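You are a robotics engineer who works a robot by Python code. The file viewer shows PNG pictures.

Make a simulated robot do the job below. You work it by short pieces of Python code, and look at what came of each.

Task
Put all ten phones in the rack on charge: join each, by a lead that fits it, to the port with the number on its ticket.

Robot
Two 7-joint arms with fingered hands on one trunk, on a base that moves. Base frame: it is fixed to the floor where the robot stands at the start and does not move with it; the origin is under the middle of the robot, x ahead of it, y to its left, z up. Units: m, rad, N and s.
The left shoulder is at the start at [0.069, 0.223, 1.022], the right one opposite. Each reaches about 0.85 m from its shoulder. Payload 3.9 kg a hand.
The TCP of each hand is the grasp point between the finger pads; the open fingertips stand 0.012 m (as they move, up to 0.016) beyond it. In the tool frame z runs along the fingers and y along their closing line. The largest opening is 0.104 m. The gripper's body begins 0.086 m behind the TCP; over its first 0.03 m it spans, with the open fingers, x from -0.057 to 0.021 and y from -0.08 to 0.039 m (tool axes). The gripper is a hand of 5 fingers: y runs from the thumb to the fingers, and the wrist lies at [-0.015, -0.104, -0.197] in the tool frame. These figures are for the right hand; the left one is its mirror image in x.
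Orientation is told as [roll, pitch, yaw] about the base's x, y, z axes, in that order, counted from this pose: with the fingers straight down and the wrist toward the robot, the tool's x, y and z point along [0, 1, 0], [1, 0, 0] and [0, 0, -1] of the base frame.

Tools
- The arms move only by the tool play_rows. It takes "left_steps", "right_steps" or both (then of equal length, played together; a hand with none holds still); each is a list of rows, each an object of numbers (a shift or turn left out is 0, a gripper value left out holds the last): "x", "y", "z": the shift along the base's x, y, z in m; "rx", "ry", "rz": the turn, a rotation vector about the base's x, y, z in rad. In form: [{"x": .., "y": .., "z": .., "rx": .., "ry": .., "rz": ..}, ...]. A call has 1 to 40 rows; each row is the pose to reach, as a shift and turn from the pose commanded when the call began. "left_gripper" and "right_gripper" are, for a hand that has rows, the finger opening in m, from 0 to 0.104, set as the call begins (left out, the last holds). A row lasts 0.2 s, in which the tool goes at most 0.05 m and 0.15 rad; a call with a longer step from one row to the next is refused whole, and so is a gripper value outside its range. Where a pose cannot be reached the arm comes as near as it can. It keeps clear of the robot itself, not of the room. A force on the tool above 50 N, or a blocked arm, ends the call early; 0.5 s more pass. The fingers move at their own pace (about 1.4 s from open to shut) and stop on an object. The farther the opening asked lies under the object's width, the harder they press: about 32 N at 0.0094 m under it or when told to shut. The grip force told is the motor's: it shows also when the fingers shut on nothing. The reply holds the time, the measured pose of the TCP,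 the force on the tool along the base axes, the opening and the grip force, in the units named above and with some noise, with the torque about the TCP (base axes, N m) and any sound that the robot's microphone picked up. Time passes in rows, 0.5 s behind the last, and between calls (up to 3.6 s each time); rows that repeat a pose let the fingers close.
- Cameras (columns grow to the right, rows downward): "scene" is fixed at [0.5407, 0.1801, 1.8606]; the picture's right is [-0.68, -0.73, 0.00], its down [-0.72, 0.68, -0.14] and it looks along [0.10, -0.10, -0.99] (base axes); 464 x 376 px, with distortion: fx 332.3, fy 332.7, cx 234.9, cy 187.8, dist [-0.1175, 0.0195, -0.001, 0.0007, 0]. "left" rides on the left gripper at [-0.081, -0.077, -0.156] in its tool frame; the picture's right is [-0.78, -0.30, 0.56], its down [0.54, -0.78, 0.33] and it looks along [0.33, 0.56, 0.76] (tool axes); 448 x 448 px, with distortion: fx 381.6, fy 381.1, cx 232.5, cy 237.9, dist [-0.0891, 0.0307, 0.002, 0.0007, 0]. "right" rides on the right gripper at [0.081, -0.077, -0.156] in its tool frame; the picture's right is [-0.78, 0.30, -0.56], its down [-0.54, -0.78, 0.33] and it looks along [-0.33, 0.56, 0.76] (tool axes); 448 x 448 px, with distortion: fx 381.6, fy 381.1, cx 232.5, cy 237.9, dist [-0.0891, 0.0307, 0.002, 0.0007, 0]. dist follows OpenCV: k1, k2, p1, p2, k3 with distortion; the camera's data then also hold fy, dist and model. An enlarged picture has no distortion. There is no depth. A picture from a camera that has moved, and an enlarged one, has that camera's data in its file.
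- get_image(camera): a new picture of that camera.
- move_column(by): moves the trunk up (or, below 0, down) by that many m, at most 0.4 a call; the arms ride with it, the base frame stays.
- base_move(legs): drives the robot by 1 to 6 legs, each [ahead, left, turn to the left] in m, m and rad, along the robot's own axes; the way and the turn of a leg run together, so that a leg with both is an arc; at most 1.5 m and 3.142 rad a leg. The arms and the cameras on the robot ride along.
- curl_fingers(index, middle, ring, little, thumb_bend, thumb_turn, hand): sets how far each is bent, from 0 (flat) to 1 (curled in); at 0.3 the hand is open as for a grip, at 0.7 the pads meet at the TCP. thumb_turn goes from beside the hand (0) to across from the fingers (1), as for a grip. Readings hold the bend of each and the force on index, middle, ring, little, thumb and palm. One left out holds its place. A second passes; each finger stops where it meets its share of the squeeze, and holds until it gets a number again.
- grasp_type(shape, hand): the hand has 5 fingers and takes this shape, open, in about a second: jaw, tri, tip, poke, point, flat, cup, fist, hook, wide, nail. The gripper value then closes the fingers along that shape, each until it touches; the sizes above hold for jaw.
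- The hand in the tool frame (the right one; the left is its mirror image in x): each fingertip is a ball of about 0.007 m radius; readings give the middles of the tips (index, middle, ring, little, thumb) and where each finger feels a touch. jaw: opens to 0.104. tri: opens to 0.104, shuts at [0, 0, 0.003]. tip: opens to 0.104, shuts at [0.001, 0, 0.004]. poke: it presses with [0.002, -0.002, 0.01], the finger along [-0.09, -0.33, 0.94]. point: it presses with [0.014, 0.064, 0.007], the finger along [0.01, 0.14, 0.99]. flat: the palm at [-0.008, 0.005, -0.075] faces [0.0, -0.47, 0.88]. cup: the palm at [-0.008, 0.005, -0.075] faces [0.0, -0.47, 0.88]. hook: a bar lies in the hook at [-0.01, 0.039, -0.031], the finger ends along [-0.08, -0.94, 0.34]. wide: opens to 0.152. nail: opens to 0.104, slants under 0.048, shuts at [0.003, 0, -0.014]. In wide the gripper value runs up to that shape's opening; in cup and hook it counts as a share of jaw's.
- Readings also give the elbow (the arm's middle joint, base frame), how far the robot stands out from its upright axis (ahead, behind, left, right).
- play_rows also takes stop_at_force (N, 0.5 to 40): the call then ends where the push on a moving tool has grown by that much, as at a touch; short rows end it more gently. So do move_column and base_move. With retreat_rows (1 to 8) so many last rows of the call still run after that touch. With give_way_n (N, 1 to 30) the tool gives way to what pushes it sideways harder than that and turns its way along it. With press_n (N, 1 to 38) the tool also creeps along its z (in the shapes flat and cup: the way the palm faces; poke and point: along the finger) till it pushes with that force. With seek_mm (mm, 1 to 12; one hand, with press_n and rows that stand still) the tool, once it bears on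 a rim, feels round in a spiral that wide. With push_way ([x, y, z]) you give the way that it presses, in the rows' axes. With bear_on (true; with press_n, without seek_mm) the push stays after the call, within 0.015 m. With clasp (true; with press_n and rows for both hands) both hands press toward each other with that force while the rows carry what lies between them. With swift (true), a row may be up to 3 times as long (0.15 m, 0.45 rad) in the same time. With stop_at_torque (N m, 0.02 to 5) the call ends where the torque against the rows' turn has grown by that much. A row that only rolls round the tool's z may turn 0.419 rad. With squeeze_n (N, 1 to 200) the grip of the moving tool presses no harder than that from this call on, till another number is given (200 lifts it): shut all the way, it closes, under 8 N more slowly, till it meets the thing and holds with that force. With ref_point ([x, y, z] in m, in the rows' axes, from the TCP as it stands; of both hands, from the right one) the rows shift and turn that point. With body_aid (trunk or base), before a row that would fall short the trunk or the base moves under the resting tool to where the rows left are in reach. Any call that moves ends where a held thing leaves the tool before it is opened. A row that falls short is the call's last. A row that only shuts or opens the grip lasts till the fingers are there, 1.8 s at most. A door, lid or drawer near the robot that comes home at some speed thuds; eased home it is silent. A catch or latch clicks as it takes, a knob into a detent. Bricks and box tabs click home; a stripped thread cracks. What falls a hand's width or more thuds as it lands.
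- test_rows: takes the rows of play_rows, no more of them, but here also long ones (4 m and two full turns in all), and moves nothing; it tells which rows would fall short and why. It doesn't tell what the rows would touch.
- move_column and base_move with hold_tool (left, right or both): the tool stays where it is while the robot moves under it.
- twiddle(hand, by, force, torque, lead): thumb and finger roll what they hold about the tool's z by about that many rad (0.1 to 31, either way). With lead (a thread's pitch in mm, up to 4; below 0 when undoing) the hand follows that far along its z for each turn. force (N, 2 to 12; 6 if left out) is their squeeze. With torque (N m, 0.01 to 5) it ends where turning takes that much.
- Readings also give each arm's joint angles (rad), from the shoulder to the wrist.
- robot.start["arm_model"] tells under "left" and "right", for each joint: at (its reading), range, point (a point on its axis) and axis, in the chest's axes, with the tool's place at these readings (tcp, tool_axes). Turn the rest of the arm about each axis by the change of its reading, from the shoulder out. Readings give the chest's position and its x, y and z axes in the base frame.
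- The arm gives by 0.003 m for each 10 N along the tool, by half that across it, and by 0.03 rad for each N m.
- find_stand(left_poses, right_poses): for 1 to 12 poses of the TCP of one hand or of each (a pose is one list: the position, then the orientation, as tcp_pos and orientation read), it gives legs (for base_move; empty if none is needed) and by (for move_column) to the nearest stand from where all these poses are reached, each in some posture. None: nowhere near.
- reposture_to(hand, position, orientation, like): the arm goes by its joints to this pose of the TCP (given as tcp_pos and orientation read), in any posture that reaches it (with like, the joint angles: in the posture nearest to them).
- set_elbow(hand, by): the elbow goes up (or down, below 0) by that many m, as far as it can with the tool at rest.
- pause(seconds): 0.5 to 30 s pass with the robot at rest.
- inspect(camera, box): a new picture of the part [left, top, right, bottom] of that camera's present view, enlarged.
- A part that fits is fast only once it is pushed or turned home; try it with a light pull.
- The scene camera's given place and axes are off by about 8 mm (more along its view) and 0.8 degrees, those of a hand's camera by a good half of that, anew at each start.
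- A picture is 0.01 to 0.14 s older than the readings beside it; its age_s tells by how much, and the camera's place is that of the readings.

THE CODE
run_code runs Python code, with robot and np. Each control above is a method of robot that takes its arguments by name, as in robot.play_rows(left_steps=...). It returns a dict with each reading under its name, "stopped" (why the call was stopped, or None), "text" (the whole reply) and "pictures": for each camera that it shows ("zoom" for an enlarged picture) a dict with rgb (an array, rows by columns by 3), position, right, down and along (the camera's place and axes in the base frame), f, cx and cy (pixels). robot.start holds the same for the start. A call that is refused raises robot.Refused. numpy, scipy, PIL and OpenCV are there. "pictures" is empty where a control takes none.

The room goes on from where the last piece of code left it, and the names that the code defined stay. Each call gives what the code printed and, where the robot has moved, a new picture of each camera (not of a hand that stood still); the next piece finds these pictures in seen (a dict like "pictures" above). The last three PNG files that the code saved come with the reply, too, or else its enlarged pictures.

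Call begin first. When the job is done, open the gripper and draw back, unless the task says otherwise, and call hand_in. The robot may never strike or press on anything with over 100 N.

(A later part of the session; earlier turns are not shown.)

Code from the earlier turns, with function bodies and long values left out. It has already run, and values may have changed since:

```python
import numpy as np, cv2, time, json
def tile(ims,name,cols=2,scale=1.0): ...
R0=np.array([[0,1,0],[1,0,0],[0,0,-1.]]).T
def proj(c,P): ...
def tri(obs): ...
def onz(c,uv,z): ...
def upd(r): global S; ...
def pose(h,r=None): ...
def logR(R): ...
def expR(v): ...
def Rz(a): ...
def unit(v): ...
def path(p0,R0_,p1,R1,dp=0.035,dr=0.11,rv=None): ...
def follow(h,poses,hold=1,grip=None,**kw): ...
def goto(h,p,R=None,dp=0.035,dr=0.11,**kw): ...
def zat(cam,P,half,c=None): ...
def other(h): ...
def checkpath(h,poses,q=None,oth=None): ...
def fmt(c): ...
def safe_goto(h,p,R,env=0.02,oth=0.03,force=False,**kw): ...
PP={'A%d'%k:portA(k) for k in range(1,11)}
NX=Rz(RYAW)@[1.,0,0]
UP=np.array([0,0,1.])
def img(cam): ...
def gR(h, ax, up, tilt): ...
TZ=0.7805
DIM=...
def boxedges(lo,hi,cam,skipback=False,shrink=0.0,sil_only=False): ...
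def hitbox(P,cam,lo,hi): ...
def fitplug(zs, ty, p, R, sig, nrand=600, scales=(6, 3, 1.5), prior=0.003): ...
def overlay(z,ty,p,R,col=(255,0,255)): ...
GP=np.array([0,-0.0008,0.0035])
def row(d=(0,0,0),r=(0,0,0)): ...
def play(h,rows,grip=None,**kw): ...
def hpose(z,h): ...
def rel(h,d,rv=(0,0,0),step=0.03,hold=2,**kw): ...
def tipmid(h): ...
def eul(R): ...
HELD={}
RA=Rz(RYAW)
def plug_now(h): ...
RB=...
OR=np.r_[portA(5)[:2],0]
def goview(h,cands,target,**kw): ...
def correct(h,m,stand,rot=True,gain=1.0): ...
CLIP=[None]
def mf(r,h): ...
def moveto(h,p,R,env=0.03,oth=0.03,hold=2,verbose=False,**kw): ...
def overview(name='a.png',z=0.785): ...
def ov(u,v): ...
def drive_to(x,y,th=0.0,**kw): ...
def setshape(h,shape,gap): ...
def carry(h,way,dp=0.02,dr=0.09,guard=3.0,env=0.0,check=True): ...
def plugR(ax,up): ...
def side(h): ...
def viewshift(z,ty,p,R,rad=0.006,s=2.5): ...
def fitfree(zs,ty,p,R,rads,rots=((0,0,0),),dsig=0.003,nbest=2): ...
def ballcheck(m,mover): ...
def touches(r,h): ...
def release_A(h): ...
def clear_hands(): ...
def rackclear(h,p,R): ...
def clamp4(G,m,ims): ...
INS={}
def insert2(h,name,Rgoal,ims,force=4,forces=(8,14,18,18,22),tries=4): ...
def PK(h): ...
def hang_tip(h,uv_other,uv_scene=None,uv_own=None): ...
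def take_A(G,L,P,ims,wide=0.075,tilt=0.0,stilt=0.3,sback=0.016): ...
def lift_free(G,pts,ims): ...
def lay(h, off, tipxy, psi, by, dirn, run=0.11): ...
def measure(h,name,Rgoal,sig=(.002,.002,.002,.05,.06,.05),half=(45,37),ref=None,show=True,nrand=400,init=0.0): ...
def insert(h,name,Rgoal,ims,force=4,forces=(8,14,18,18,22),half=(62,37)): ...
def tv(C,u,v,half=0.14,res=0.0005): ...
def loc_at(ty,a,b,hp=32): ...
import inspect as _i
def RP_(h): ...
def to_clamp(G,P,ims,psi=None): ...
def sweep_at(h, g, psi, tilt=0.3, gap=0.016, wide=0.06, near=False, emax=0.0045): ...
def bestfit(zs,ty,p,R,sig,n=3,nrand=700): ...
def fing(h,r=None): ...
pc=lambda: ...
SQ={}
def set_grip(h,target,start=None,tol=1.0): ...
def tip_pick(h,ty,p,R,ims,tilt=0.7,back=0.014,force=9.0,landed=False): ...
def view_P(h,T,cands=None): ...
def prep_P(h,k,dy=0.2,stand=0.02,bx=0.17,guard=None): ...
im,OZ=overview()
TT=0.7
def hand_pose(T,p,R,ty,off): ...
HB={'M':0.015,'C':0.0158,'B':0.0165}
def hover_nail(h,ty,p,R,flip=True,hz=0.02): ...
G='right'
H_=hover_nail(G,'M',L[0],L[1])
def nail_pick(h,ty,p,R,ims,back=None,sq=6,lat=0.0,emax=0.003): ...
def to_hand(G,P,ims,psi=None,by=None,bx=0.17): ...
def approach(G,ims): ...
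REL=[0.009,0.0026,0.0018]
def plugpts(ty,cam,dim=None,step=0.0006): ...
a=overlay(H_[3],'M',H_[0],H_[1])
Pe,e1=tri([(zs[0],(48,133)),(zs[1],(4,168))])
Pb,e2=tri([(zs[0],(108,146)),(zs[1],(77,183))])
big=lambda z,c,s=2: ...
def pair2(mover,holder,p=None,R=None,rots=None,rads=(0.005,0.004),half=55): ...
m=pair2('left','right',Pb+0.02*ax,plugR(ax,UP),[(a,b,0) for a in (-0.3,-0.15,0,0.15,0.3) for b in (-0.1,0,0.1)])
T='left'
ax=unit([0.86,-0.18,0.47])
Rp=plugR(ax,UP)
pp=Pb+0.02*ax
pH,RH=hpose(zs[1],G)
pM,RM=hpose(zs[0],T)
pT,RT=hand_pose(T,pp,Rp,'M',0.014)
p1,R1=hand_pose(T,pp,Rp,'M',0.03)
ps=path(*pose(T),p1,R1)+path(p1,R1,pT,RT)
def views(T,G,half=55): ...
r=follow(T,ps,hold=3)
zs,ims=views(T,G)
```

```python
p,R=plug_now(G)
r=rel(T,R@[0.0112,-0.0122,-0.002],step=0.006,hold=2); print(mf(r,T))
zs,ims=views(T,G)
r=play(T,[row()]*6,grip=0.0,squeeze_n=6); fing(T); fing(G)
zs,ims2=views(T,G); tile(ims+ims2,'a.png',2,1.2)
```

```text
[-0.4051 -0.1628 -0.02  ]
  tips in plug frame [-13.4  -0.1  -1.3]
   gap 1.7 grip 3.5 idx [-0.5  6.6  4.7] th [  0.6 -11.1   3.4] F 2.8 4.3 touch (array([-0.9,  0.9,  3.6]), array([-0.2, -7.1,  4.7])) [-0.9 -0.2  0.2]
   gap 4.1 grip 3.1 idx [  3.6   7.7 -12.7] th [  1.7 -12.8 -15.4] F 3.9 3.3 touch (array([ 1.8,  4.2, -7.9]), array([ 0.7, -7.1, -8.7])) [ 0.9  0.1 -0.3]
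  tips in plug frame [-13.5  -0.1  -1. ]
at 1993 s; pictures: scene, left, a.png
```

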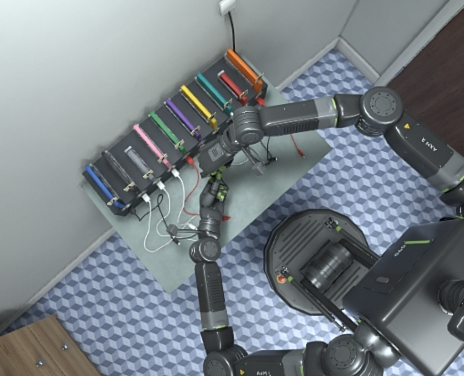

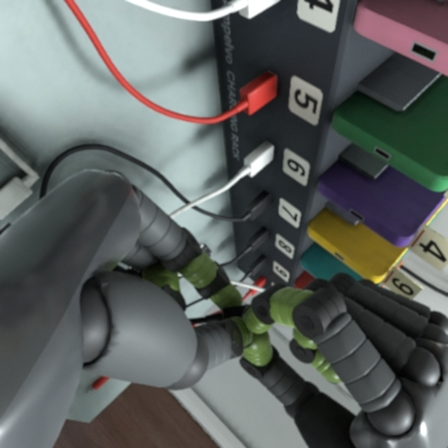

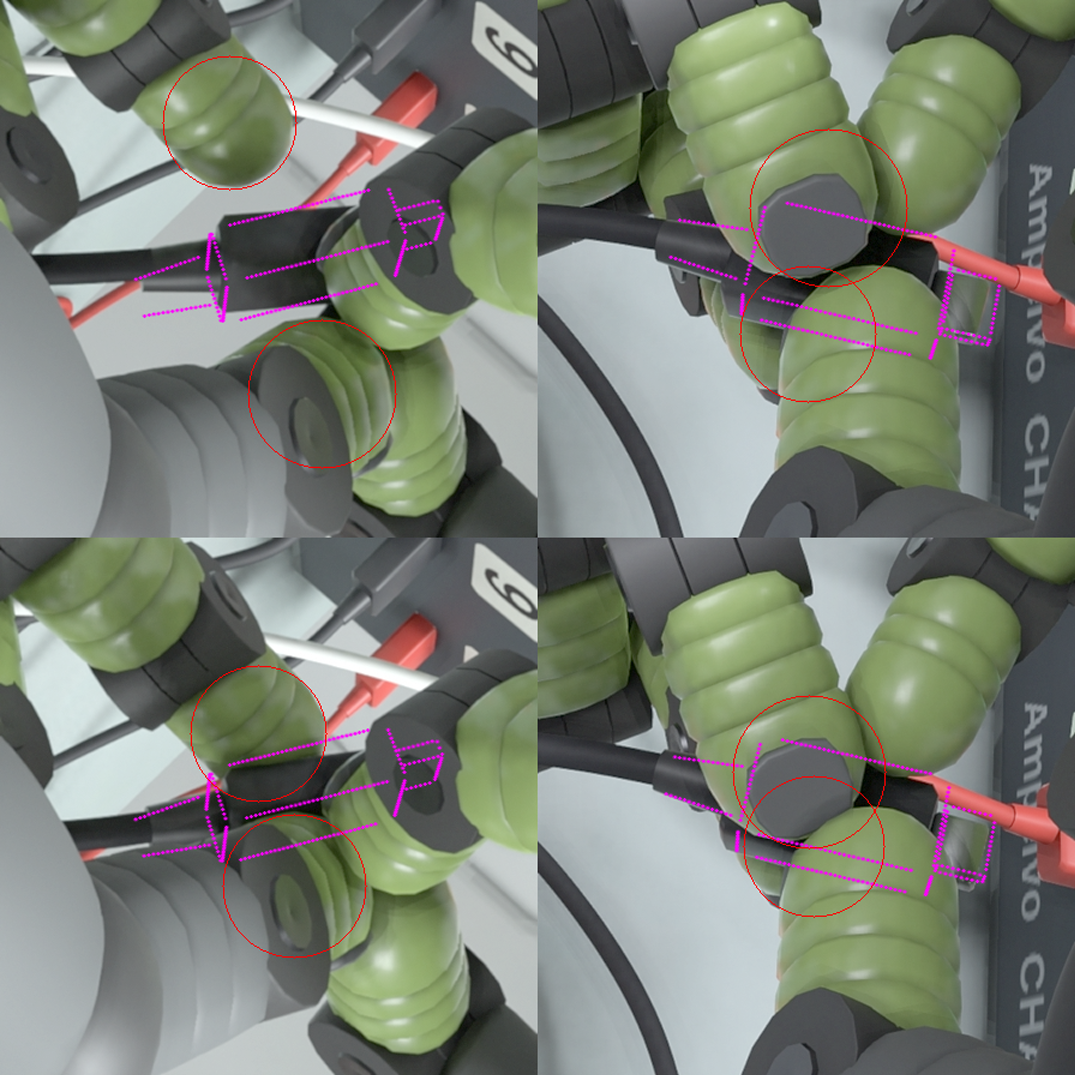

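```python
def give(G,ims,sq=8):
    T=other(G); ty=HELD[G]['ty']; p,R=plug_now(G); pT,RT=pose(T)
    r=play(G,[row()]*4,grip=0.02); HELD.pop(G); fing(T)
    r=rel(G,0.012*unit(R[:,0]*[1,1,0])+[0,0,0.04],step=0.008,hold=1)
    r=play(T,[row()]*4,grip=0.0,squeeze_n=sq); SQ[T]=sq; fing(T)
    if touches(r,T) is None: return False
    # new frame: the side that faces the hand is "up"
    RT0=gR(T,[1.,0,0],UP,TT).T; ty2=ty if ty=='B' else ty+'v'
    pt0=tipmid(T)+RT0@[HB[ty],0,0]; HELD[T]=dict(ty=ty2,pt=pt0,Rt=RT0,pt0=pt0,Rt0=RT0)
    p,R=plug_now(T); c=p-0.008*R[:,0]; zs=[zat(T,c,45),zat(G,c,45)]; ph,Rh=hpose(zs[0],T)
    ps,R2,sc=fitfree(zs,ty2,ph+Rh@pt0,Rh@RT0,[0.005,0.008],[(a,b,0) for a in (0,) for b in (-0.3,-0.15,0,0.15,0.3)],nbest=2)
    pt,Rt=Rh.T@(ps[0]-ph),Rh.T@R2; print('  in hand',(RT0.T@(pt-pt0)*1e3).round(1),eul(RT0.T@Rt),'fit %.2f'%sc,'differ',((ps[0]-ps[1])*1e3).round(1))
    HELD[T].update(pt=pt,Rt=Rt); ims+=[overlay(z,ty2,q,R2) for z,q in zip(zs,ps)]; return True
ims=[]; ok=give(G,ims); print(ok)
if ims: tile(ims,'a.png',2,1.2)
```

```text
gap 1.3 grip 2.7 idx [-0.5  6.6  4.7] th [ -0.6 -10.6   3.5] F 3.1 3.2 touch (array([-1.1,  2.1,  3.6]), array([ 0.5, -5.4,  4. ])) [-0.1 -0.1  0.1]
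   gap 2.7 grip 3.9 idx [-0.5  6.6  4.7] th [ 0.7 -9.4  3.3] F 3.7 3.6 touch (array([-0.9,  1.6,  4.2]), array([ 0.6, -4.2,  2.9])) [ 0.1 -0.2 -0.1]
  in hand [-1.1 -2.5 -0.3] [ 3.1  1.8 -9.2] fit 0.53 differ [ 0.3 -0.2  1.4]
True
at 1998 s; pictures: scene, right, a.png
```

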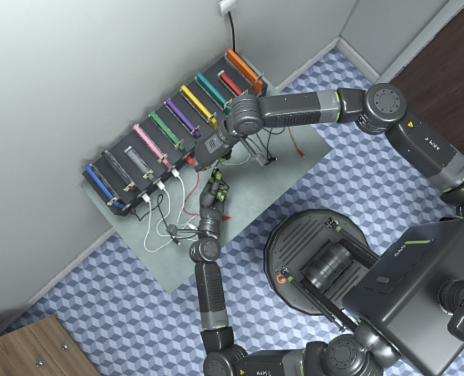

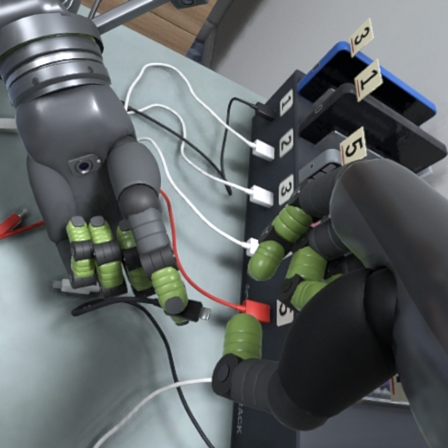

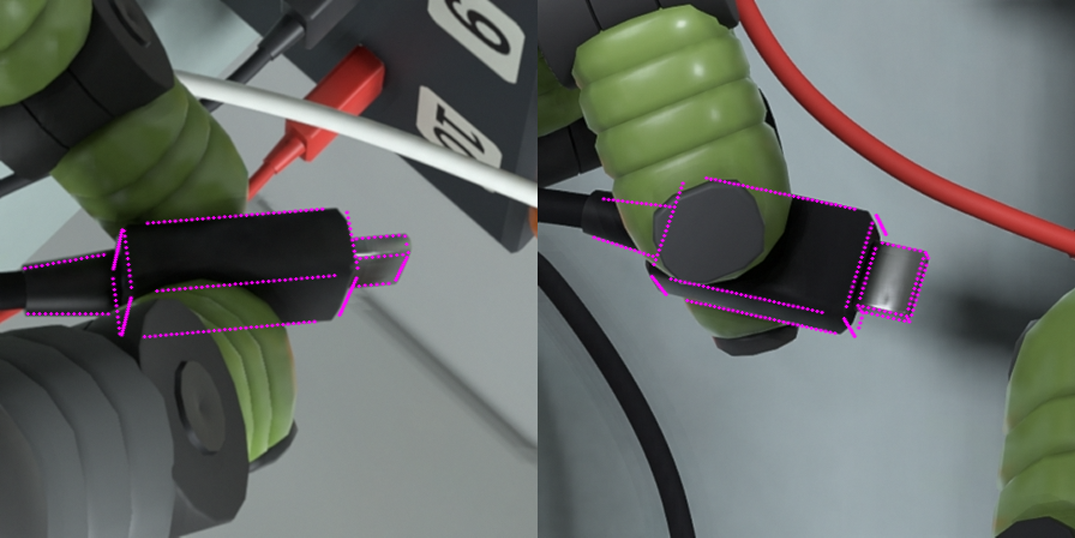

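```python
def after_give(G,k,grip=8.0):
    T=other(G); s=side(G)
    if not set_grip(T,grip,start=14): return False
    rel(G,[-0.02,0.05*s,0.04])
    bx,by,t=S['robot x, y, heading']; p=plug_now(T)[0]
    if moveto(G,[0.62,p[1]+s*0.30,1.0],Rz(-s*1.2)@R0) is None: return False
    p,R=plug_now(T)
    if carry(T,[(np.r_[min(p[0],0.72),p[1],0.915],Rz(0.4*s))],guard=None) is None: return False
    fing(T); return prep_P(T,k)
ok=after_give(G,5); print(ok); fing(T)
if ok:
    CLIP[0]=None
    m=measure(T,'P5',RA,sig=(.003,.003,.004,.08,.1,.08),half=(55,37),nrand=1000,show=True,init=1); INS.update(ref=m['zb'],m=m)
```

```text
squeeze asked 19.4
   gap 0.8 grip 8.7 idx [-2.1  5.7  3.7] th [ -0.5 -10.6   3.3] F 8.5 8.5 touch (array([-2.5,  2.4,  4.2]), array([ 0.4, -5.4,  3.3])) [-0.1  0.   0.1]
carry err 0.0002 m 0.22 env 0.054 arm 0.131 body 0.022 oth 0.162 n 18 q [ 0.45 -0.07 -0.45  1.88 -0.62 -1.72  1.78]
  F [ 0.1 -0.   0.1] gap 0.0008 grip 8.4 [ 1.04   0.459 -1.257  1.892  0.185 -1.913  2.63 ] []
   gap 0.8 grip 8.4 idx [-2.1  5.7  3.7] th [ -0.5 -10.6   3.3] F 8.4 8.5 touch (array([-1.7,  1.9,  3.7]), array([-1.3, -5.3,  3.7])) [ 0.1 -0.   0.1]
base [0.1686, -0.0833, 0.019]
carry err 0.0001 m 0.05 env 0.041 arm 0.125 body 0.121 oth 0.164 n 8 q [ 0.77  0.1  -0.59  1.47 -0.44 -1.85  2.23]
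  F [ 0.2  0.3 -0.2] gap 0.0015 grip 8.7 [ 1.1    0.372 -1.18   1.485  0.192 -1.915  2.716] []
view right [ 0.649 -0.255  0.971] 0.4 (230, 90) err 0.0000 m 0.59 env 0.051 arm 0.111 body 0.190 oth 0.132 n 12 q [ 0.77  0.45 -0.86  1.07  2.27 -1.01 -0.54]
True
   gap 1.5 grip 8.9 idx [-1.1  6.   4.8] th [ -0.5 -10.6   3.3] F 9.2 9.1 touch (array([-0.2,  1.2,  3.2]), array([ 0.1, -5.1,  3.2])) [ 0.3  0.1 -0.4]
lock 0.87 0.72 fit 0.39 tip-port [-20.2   0.9  -3.1] ang [-3.8 -0.7  1. ]
at 2019 s; pictures: scene, right, left, a.png
```

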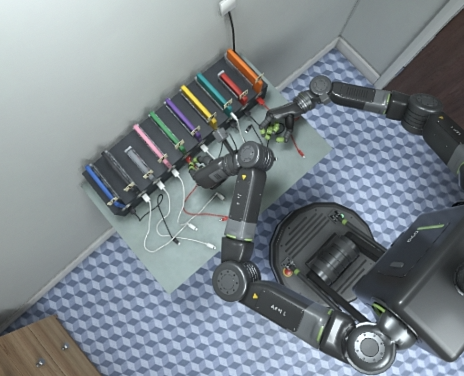

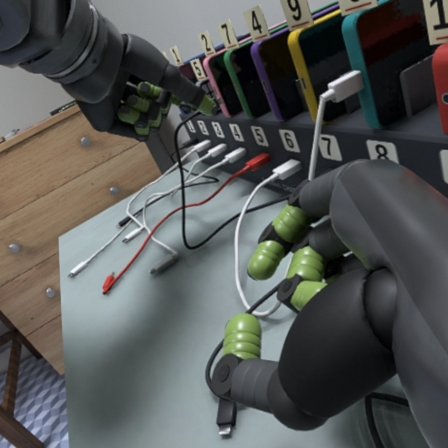

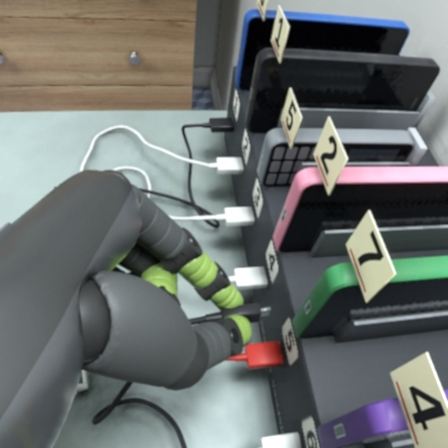

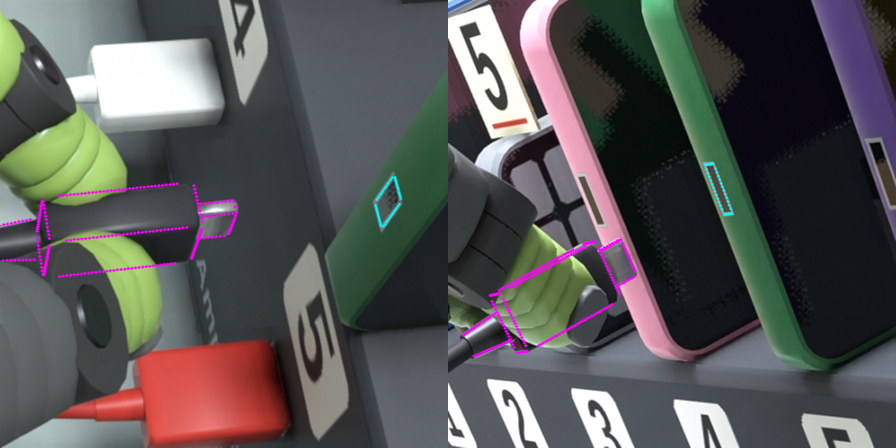

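```python
correct(T,m,0.005); ims=[]
ok=insert2(T,'P5',RA,ims,force=3,forces=(4,7,10,12,13),tries=3); print(ok); fing(T); tile(ims,'a.png',2,1)
```

```text
lock 0.77 0.99 fit 0.38 tip-port [-5.7 -0.3  0.9] ang [ 0.7 -0.5 -1. ]
  advance stopped in row 9 (le [-0.   1.1  0.2] []
lock 0.57 0.99 fit 0.29 tip-port [ 0.1  1.4 -0.6] ang [ 2.1  2.2 -1.6]
lock 0.77 0.99 fit 0.39 tip-port [-5.2 -0.   0.1] ang [ 1.7 -0.6 -1.7]
  advance stopped in row 9 (le [-1.9  0.3  0.7] []
lock 0.67 0.99 fit 0.36 tip-port [ 0.   3.1 -0.3] ang [ 1.1 -1.5 -0.2]
lock 0.75 0.99 fit 0.38 tip-port [-4.6  2.7 -1.1] ang [ 0.9 -1.  -0.4]
lock 0.78 0.99 fit 0.40 tip-port [-5.   1.   0.2] ang [-0.3 -1.2  0.3]
  advance stopped in row 10 (l [-0.2  0.6 -0.3] []
lock 0.34 0.99 fit 0.28 tip-port [ 1.4  0.2 -0.5] ang [ 0.2  1.7 -1.9]
  press 4 [-24.   -0.  918.2] [-3.   0.9  0.3] 0.0002 []
  press 7 [-21.2  -0.5 918.7] [-6.4  1.2  1.5] 0.0002 []
  press 10 [-20.3  -2.6 919.1] [-9.   1.3  2.4] 0.0002 []
  press 12 [-18.3  -1.5 917.8] [-9.2  0.8  1.9] 0.0002 ['heard: snap']
lock 0.26 0.98 fit 0.23 tip-port [6.6 1.5 1.6] ang [-0.4 -2.5 -0.7]
True
   gap 0.2 grip 19.9 idx [-1.3  6.3  4. ] th [ 0.9 -8.8  3.3] F 19.8 18.7 touch (array([-1.3,  1.3,  3.8]), array([-0.2, -3.8,  3.5])) [-9.2  0.8  1.9]
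at 2043 s; pictures: scene, left, a.png
```

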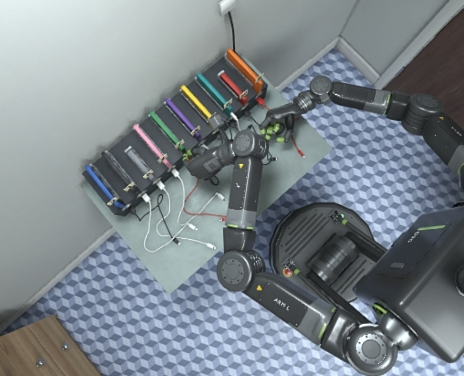

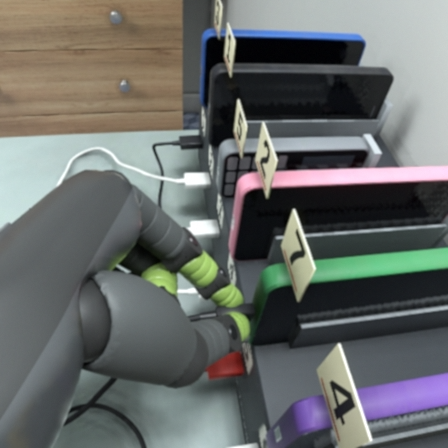

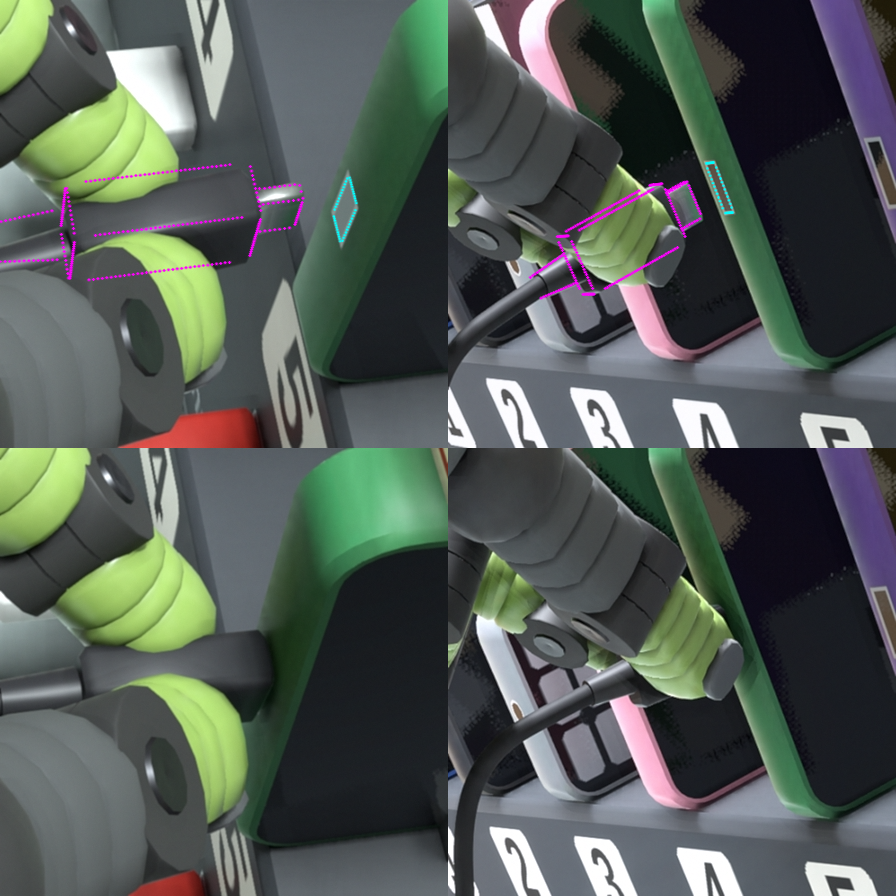

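```python
def finish_P(h,k,by=None,bx=0.17):
    release_A(h); rel(h,[-0.04,0,0.04]); z=zat(other(h),PP['P%d'%k]-0.012*NX,37); clear_hands()
    if by is not None: drive_to(bx,by)
    global OZ
    im,OZ=overview(); tile([z],'b.png',1,1); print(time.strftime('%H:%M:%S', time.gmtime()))
finish_P(T,5,0.1)
```

```text
released at [-2.1  0.4 -0.3] []
parked True [ 1.72  1.74 -1.58  2.09  1.62 -1.01 -0.02] [ 1.13  1.84 -1.1   2.12  1.71 -0.86 -0.05]
base [0.1749, 0.0962, 0.027]
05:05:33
at 2062 s; pictures: scene, right, left, a.png, b.png
```

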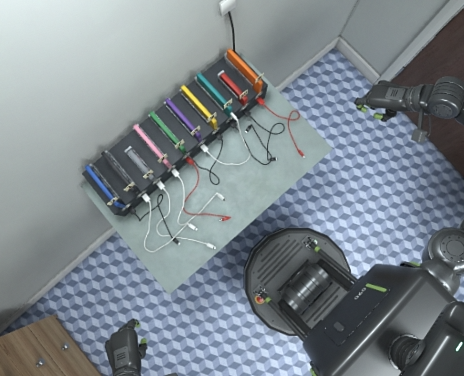

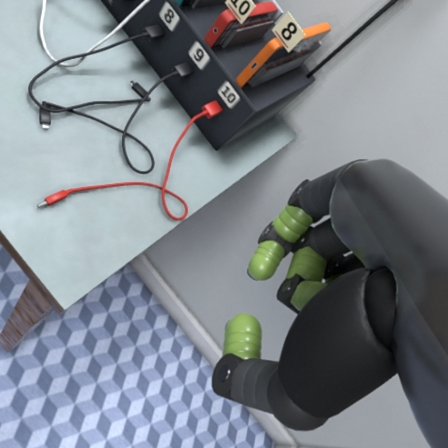

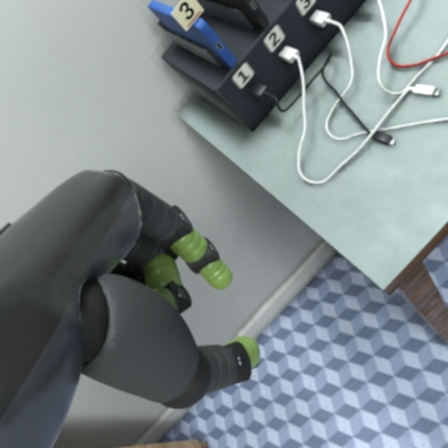

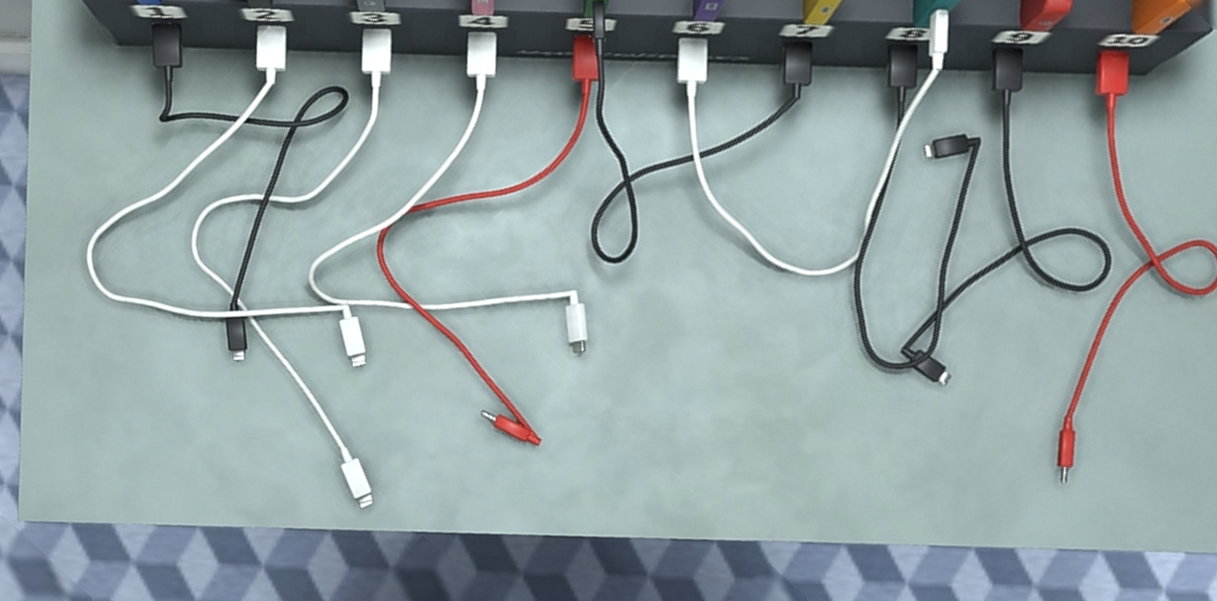

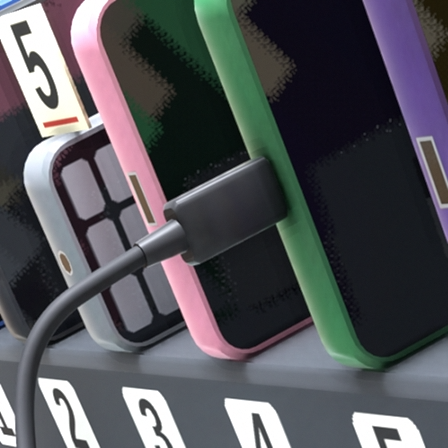

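```python
def addplug(name):
    c=RA.T@(PP[name]-OR); c[2]=PP[name][2]; w=0.009 if name[0]=='A' else 0.005
    RB[name]=([c[0]-0.034,c[1]-w,c[2]-0.006],[0.0,c[1]+w,c[2]+0.006])
print(OR)
for k in range(1,11): addplug('A%d'%k)
addplug('P5'); addplug('P8'); print(RB['P5'],RB['A1'])
G='right'; Pw=ov(577,325); Pr=ov(512,428)
r=goview(G,[[0.56,0.14,0.97],[0.56,0.10,1.0]],(Pw+Pr)/2)
c=img(G); zw=zat(G,Pw,40); zr=zat(G,Pr,40); tile([zw,zr],'a.png',2,1.2)
```

```text
[0.8246 0.1199 0.    ]
([np.float64(-0.03803059074238979), np.float64(-0.004824979937823248), np.float64(0.9051993581016368)], [0.0, np.float64(0.005175020062176752), np.float64(0.9171993581016368)]) ([np.float64(-0.03376432866932475), np.float64(0.2312502906049198), np.float64(0.8240707348366719)], [0.0, np.float64(0.24925029060491982), np.float64(0.8360707348366719)])
view right [0.56 0.1  1.  ] -0.3 (90, 300) err 0.0000 m 0.27 env 0.062 arm 0.179 body 0.187 oth 0.373 n 13 q [ 0.95  0.57 -1.24  1.83  0.58 -1.05  1.02]
at 2067 s; pictures: scene, right, a.png
```

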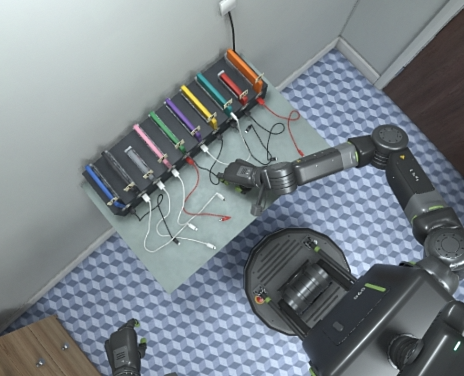

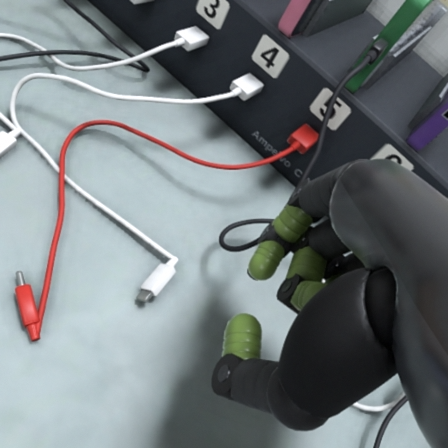

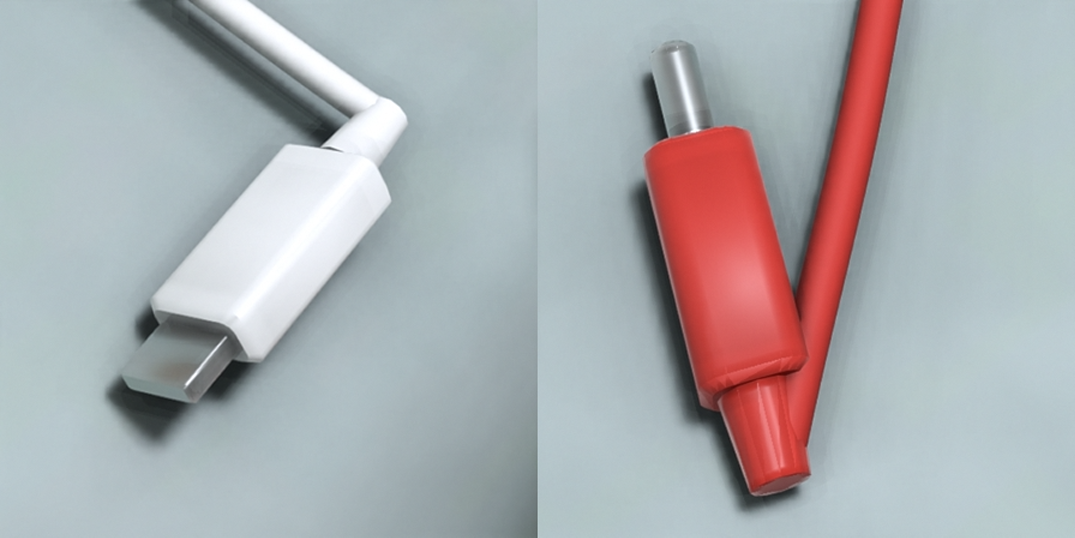

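```python
a=onz(c,(158,280),TZ+0.008); b=onz(c,(141,301),TZ+0.007); ax=unit(b-a); ax[2]=0; best=[]
for roll in (-1.0,-0.7,-0.4,0.4,0.7,1.0):
    p0=a+ax*0.0106; p0[2]=TZ+0.006*abs(np.sin(roll))+0.0033*np.cos(roll)
    best.append(fitplug([zw],'C',p0,plugR(ax,UP)@expR([roll,0,0]),[.003,.003,0,.15,0,.12],nrand=700))
p,R,sc=max(best,key=lambda o:o[2]); print(p,eul(R),sc); LW3=(p,R)
tile([overlay(zw,'C',p,R)],'a.png',1,1.2)
axh=unit(R[:,0]*[1,1,0])
for tilt in (0.2,0.3,0.4):
    Rg=gR(G,axh,UP,tilt); g=p-0.013*axh; g[2]=TZ+0.009; print(tilt,rackclear(G,g-Rg@GP,Rg))
```

```text
[0.6546 0.1237 0.7869] [  52.4    0.5 -174.2] 0.5710527630380838
0.2 (0.0428, 14)
0.3 (0.0229, 14)
0.4 (0.0029, 14)
at 2067 s; pictures: a.png
```

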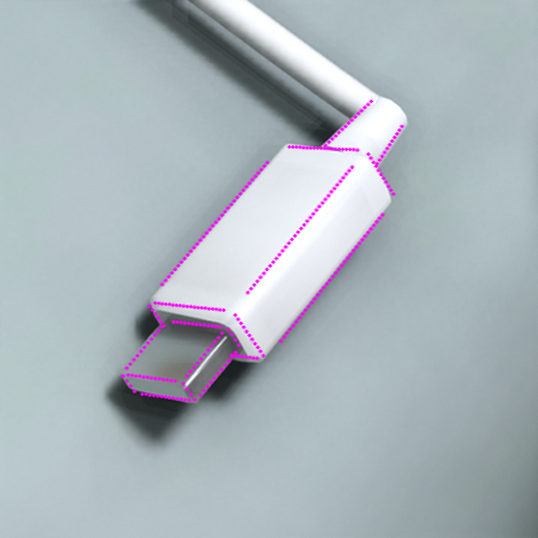

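```python
p,R=LW3; Rh_=Rz(np.arctan2(R[1,0],R[0,0])); Rg=gR(G,Rh_[:,0],UP,0.22); g=p-0.012*Rh_[:,0]; g[2]=TZ+0.009
setshape(G,'tip',0.024); r=moveto(G,g-Rg@GP+[0,0,0.06],Rg,env=0.02); ims=[]
if r is not None:
    goto(G,g-Rg@GP+[0,0,0.016],Rg,hold=4)
    for k in range(2):
        z=zat(G,p-0.008*R[:,0],50); ph,Rh=hpose(z,G); p,R,sc=bestfit([z],'C',p,R,[.004,.004,0,.05,0,.06],n=2); t=Rh_.T@(ph+Rh@GP-p); print(sc,t*1e3,eul(R)); ims.append(overlay(z,'C',p,R))
        if k==0:
            rel(G,Rh_@[-0.012-t[0],-t[1],0],hold=3)
            r=upd(robot.play_rows(**{G+'_steps':[row([0,0,-0.002*k]) for k in range(1,14)]},stop_at_force=2.0)); print('touch',((pose(G)[0]+pose(G)[1]@GP)[2]-g[2])*1e3,bool(r['stopped']))
    if abs(t[1])<0.003:
        r=play(G,[row()]*6,grip=0.0,squeeze_n=6,press_n=1.5,push_way=[0,0,-1]); fing(G); ims.append(zat(G,p-0.008*R[:,0],50))
    tile(ims,'a.png',3,1)
```

```text
0.5679703955058508 [-9.6606 -0.4755 19.7712] [  48.2    0.5 -174.2]
touch -0.4179171098890322 True
0.6723177560439049 [-12.5226  -0.322    1.9816] [  47.3    1.3 -174.9]
   gap 5.7 grip 6.1 idx [0.9 8.3 4.2] th [ 0.5 -8.9  3. ] F 3.7 4.0 touch (array([1.4, 2.8, 3.2]), array([ 0.3, -4.4,  3.6])) [0.5 0.1 1.6]
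at 2081 s; pictures: scene, right, a.png
```

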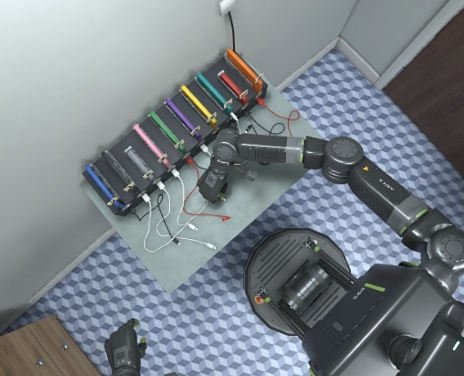

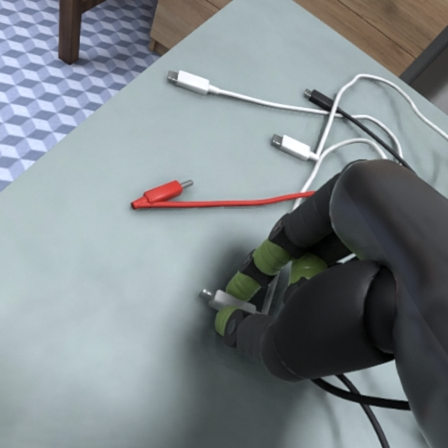

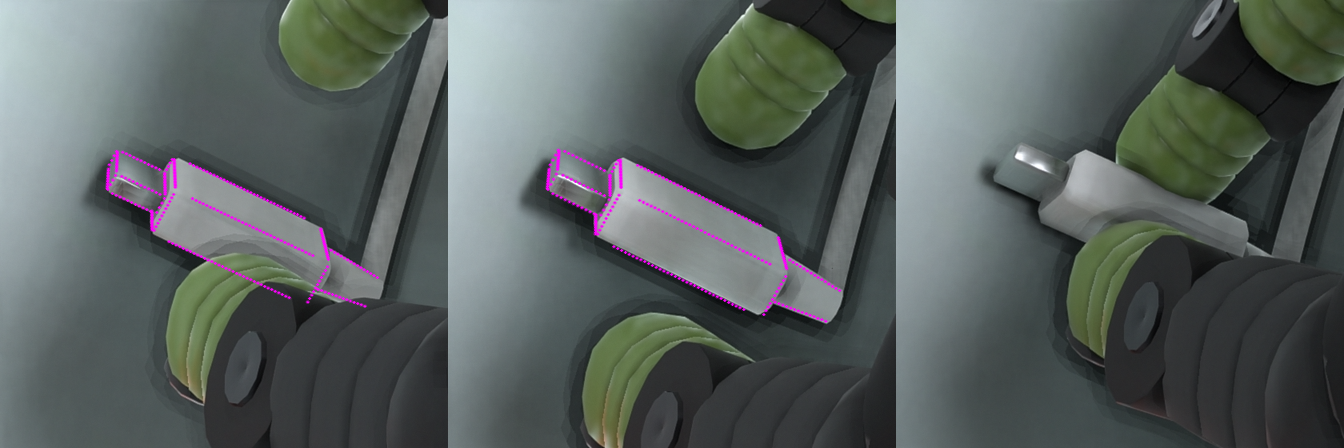

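```python
ph,Rh=pose(G); pt0=Rh.T@(np.r_[p[:2],TZ+0.006]-ph); HELD[G]=dict(ty='Cv',pt=pt0,Rt=Rh.T@Rh_)
r=rel(G,[0,0,0.006],step=0.003,hold=1); set_grip(G,6,start=10)
p0,Rp=plug_now(G); Pn=np.array([0.615,0.10,p0[2]]); Rn=Rz(2.2)
r=carry(G,[(Pn,Rn)],guard=None,dp=0.008,dr=0.07); fing(G)
r=rel(G,[0,0,-0.012],step=0.002,hold=0,stop_at_force=1.5); p1,R1=plug_now(G); print(p1)
play(G,[row()]*4,grip=0.024); HELD.pop(G); rel(G,[0,0,0.012]); p1[2]=TZ+0.006; R1=Rz(np.arctan2(R1[1,0],R1[0,0]))
ims=[zat(G,p1-0.008*R1[:,0],50)]
Rg=gR(G,R1[:,0],UP,0.7); g=p1-0.014*R1[:,0]; g[2]=TZ+0.009; print(rackclear(G,g-Rg@GP,Rg))
r=safe_goto(G,g-Rg@GP+[0,0,0.018],Rg)
z=zat(G,p1-0.008*R1[:,0],50); p,R,sc=bestfit([z],'Cv',p1,R1,[.004,.004,0,0.2,0,.1]); print(eul(R),sc); ims.append(overlay(z,'Cv',p,R)); tile(ims,'a.png',2,1)
```

```text
squeeze asked 12.9
   gap 2.0 grip 5.8 idx [0.4 8.1 3.9] th [ 1.3 -9.1  3.1] F 5.1 5.0 touch (array([1.2, 3.4, 3.8]), array([ 1. , -2.7,  2.9])) [-0.1  0.2 -0. ]
carry err 0.0000 m 0.62 env 0.023 arm 0.086 body 0.187 oth 0.377 n 15 q [ 0.9   0.59 -1.24  1.77  0.84 -0.93  0.59]
  F [ 0.2 -0.4 -0.1] gap 0.0019 grip 6.2 [ 0.981  0.606 -1.335  1.772  0.862 -0.883  0.648] []
   gap 1.9 grip 6.2 idx [1.7 9.  4.2] th [ 0.  -9.5  3.4] F 5.5 5.6 touch (array([1. , 3.3, 4.1]), array([ 1.1, -3.1,  3.1])) [ 0.2 -0.4 -0.1]
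stopped: stopped in row 4 (right hand): the force on the tool changed by as much as was asked; the commanded pose now lies on the row's line, as far along as the tool got
[0.6166 0.0996 0.7865]
(0.0796, 10)
[ -3.3   2.1 143.5] 0.5131705027921163
at 2094 s; pictures: scene, right, a.png
```

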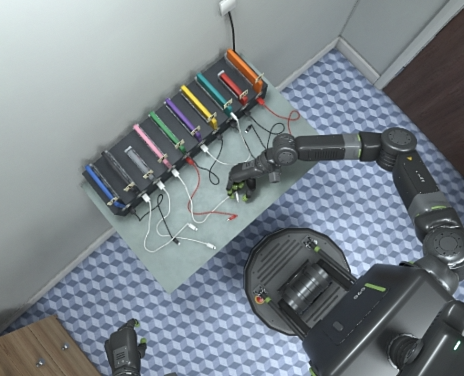

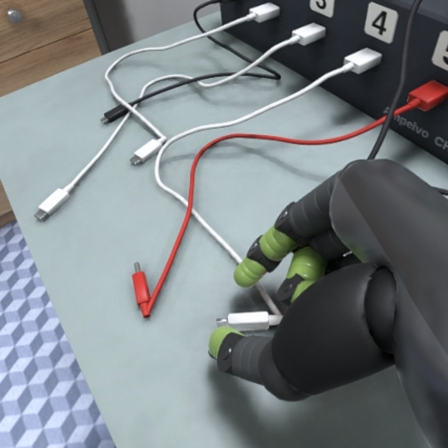

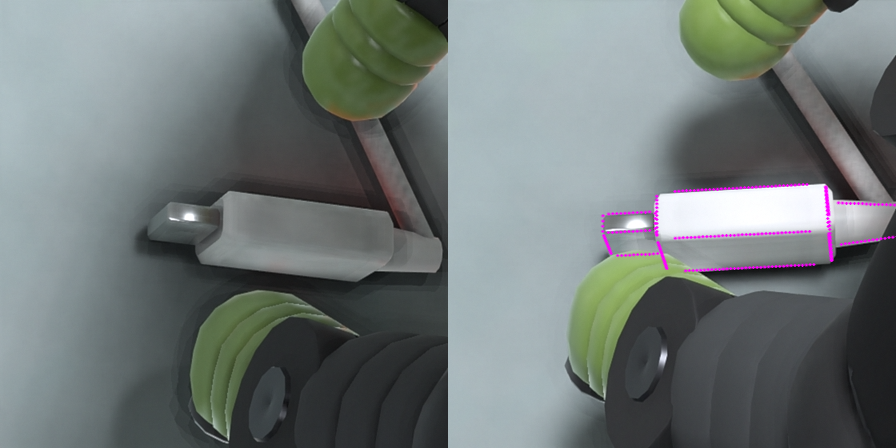

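```python
def set_down(h,gap=0.022):
    r=rel(h,[0,0,-0.016],step=0.002,hold=0,stop_at_force=1.5); p1,R1=plug_now(h); ty=HELD.pop(h)['ty']
    play(h,[row()]*4,grip=gap); rel(h,[0,0,0.016],hold=2); p1[2]=TZ+DIM[ty][2]/2; return p1,Rz(np.arctan2(R1[1,0],R1[0,0]))
R=Rz(np.arctan2(R[1,0],R[0,0])); ims=[]
ok=tip_pick(G,'Cv',p,R,ims,back=0.0055,force=5.0); print(ok)
if ok:
    p0,Rp=plug_now(G); r=carry(G,[([0.578,0.095,p0[2]-0.002],Rz(2.65))],guard=None,dp=0.006,dr=0.05)
    p1,R1=set_down(G)
    z=zat(G,p1-0.012*R1[:,0],55); p,R,sc=bestfit([z],'Cv',p1,R1,[.004,.004,0,0.1,0,.15]); print(eul(R),sc); ims.append(overlay(z,'Cv',p,R))
tile(ims,'a.png',3,1)
```

```text
fit 0.21 tips in plug frame [ 0.2  3.7 19.4]
False
at 2096 s; pictures: scene, right, a.png
```

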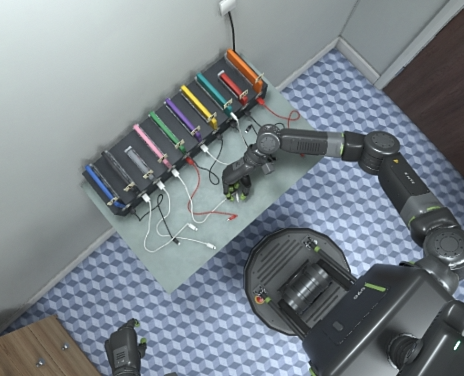

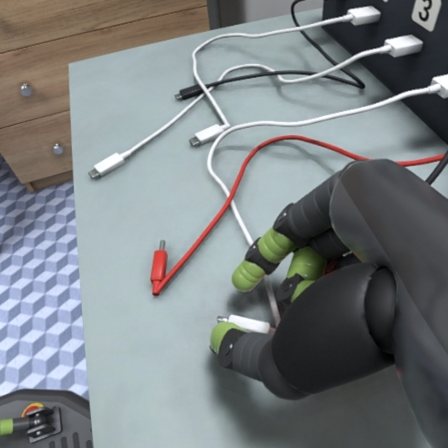

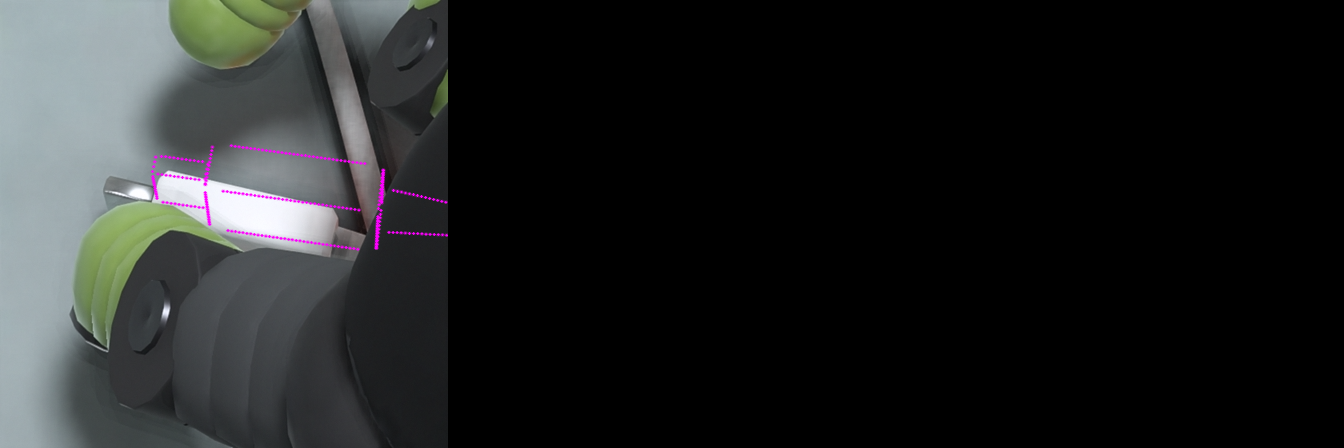

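```python
def touch_down(h,n=14):
    r=upd(robot.play_rows(**{h+'_steps':[row([0,0,-0.002*k]) for k in range(1,n)]},stop_at_force=2.0))
    e=(pose(h)[0]+pose(h)[1]@GP)[2]-TZ-0.009; print('  touch %.1f'%(e*1e3),bool(r['stopped'])); return bool(r['stopped']) and e<0.0025
ims=[]; ok=touch_down(G) and tip_pick(G,'Cv',p,R,ims,back=0.0055,force=5.0,landed=True); print(ok)
if ok:
    p0,Rp=plug_now(G); r=carry(G,[([0.578,0.095,p0[2]-0.002],Rz(2.65))],guard=None,dp=0.006,dr=0.05)
    p1,R1=set_down(G); rel(G,-0.01*R1[:,0],hold=3)
    z=zat(G,p1-0.012*R1[:,0],55); p,R,sc=bestfit([z],'Cv',p1,R1,[.004,.004,0,0.1,0,.15]); print(eul(R),sc); ims.append(overlay(z,'Cv',p,R))
tile(ims,'a.png',3,1)
```

```text
touch -0.4 True
  fit 0.58 tips in plug frame [-4.6 -0.1  4.3]
   gap 4.5 grip 3.1 idx [1.2 7.8 4.4] th [ 1.4 -9.9  3.1] F 4.0 6.1 touch (array([1.7, 3.2, 4. ]), array([-0.5, -5.2,  5.7])) [-0.  -0.2  1.8]
  squeeze asked 11.2
   gap 4.1 grip 5.2 idx [1.3 8.6 4.8] th [ 0.4 -9.5  3. ] F 4.5 4.6 touch (array([0.8, 3.3, 3.7]), array([ 1.3, -2.3,  3.8])) [ 0.2 -0.3  0.1]
  in hand [-0.7 -0.5  0.9] [ 1.   2.  -0.7] fit 0.27
True
carry err 0.0000 m 0.89 env 0.019 arm 0.108 body 0.200 oth 0.418 n 8 q [ 0.83  0.49 -1.06  1.33  1.83 -1.11 -0.38]
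  F [-0.  -0.1 -0.3] gap 0.0041 grip 5.0 [ 0.887  0.515 -1.15   1.332  1.897 -1.066 -0.387] []
stopped: stopped in row 5 (right hand): the force on the tool changed by as much as was asked; the commanded pose now lies on the row's line, as far along as the tool got
[ -1.    0.  153.2] 0.5852079631271068
at 2113 s; pictures: scene, right, a.png
```

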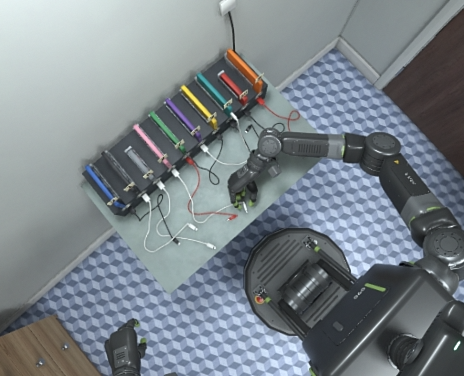

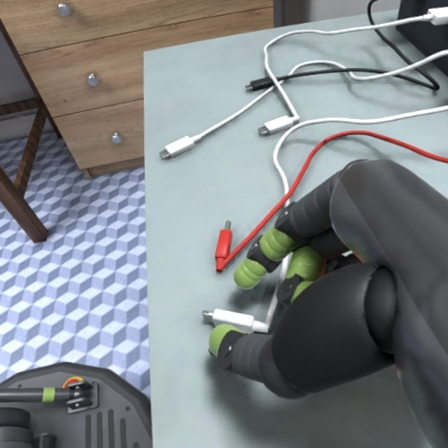

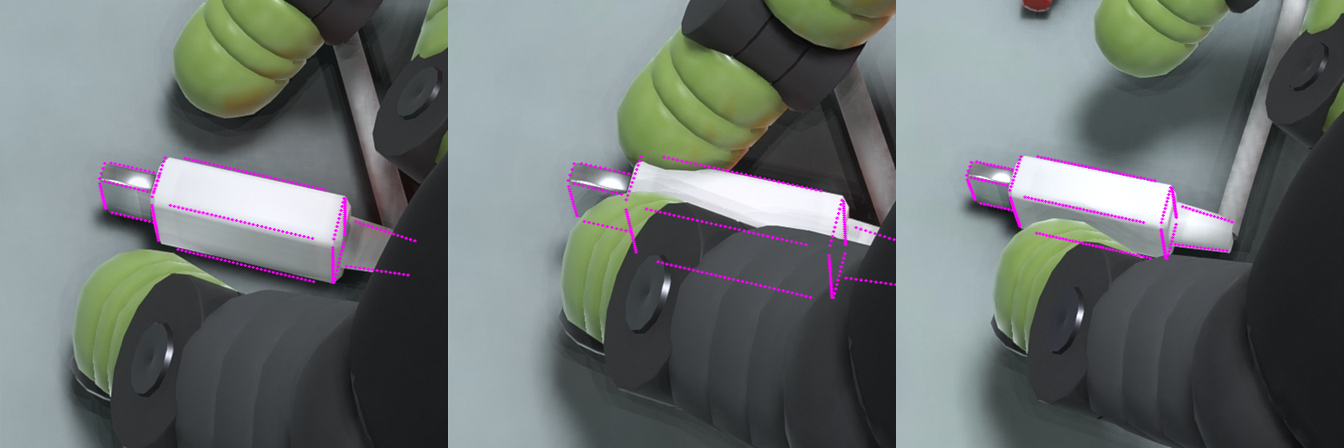

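```python
def view_P(h,T,cands=None):
    s=side(h)
    cands=cands or ([-0.13,0.25,0.08],[-0.15,0.30,0.10],[-0.17,0.37,0.12],[-0.18,0.44,0.14])
    return goview(other(h),[T+RA@[d[0],-s*d[1],d[2]] for d in cands],T,env=0.03) is not None
def first_look(h,k):
    CLIP[0]=None
    m=measure(h,'P%d'%k,RA,sig=(.003,.003,.004,.08,.1,.08),half=(55,37),nrand=1000,show=False,init=1); INS.update(ref=m['zb'],m=m); return m
R=Rz(np.arctan2(R[1,0],R[0,0])); ims=[]
Rg=pose(G)[1]; g=p-0.0145*R[:,0]; g[2]=TZ+0.009+0.012; play(G,[row()]*2,grip=0.018); goto(G,g-Rg@GP,Rg,hold=3)
ok=touch_down(G) and tip_pick(G,'Cv',p,R,ims,back=0.0145,force=8.5,landed=True); print(ok)
ok=ok and prep_P(G,6); fing(G)
if ok: m=first_look(G,6); ims+=m['ims']
tile(ims,'a.png',2,1)
```

```text
touch -0.8 True
  fit 0.59 tips in plug frame [-14.5   0.3   4.7]
   gap 0.0 grip 6.2 idx [1.2 8.3 4.6] th [ 0.  -9.5  2.7] F 6.4 7.1 touch (array([1.7, 2.9, 4.2]), array([-0.4, -3.6,  4.6])) [-0.1  0.3  2.6]
  squeeze asked 19.5
   gap 1.7 grip 9.0 idx [1.  8.4 4.1] th [-0.3 -8.9  2.7] F 8.5 8.4 touch (array([1. , 2.6, 4. ]), array([-0.7, -2.4,  3.6])) [-0.1  0.1 -0. ]
  in hand [-2.5 -0.  -1.4] [-1.7  1.  -0.8] fit 0.36
True
carry err 0.0000 m 0.75 env 0.034 arm 0.123 body 0.210 oth 0.410 n 9 q [ 0.86  0.75 -1.06  1.76  1.45 -0.75  0.5 ]
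  F [0.2 0.  0. ] gap 0.0017 grip 8.8 [ 0.923  0.775 -1.154  1.759  1.499 -0.693  0.487] []
base [0.1678, 0.2599, -0.004]
carry err 0.0001 m 0.27 env 0.026 arm 0.123 body 0.050 oth 0.426 n 25 q [ 0.62 -0.12 -0.28  1.53 -0.79 -1.64  1.94]
  F [ 1.   0.1 -0.1] gap 0.0016 grip 8.5 [ 0.88   0.297 -0.864  1.539 -0.173 -1.89   2.412] []
view left [0.678 0.365 1.011] -1.0 (235, 90) err 0.0000 m 0.43 env 0.075 arm 0.102 body 0.177 oth 0.082 n 15 q [ 0.81  0.39 -0.99  1.24  2.26 -0.76  0.19]
   gap 1.6 grip 8.6 idx [1.  8.4 4.1] th [-0.3 -8.9  2.7] F 8.3 8.4 touch (array([1. , 3.5, 3.8]), array([ 0.1, -3.4,  3.4])) [-0.1 -0.4 -0.1]
lock 0.79 0.57 fit 0.41 tip-port [-18.4  -0.8  -2.4] ang [ 0.9 -0.4 -0.3]
at 2142 s; pictures: scene, right, left, a.png
```

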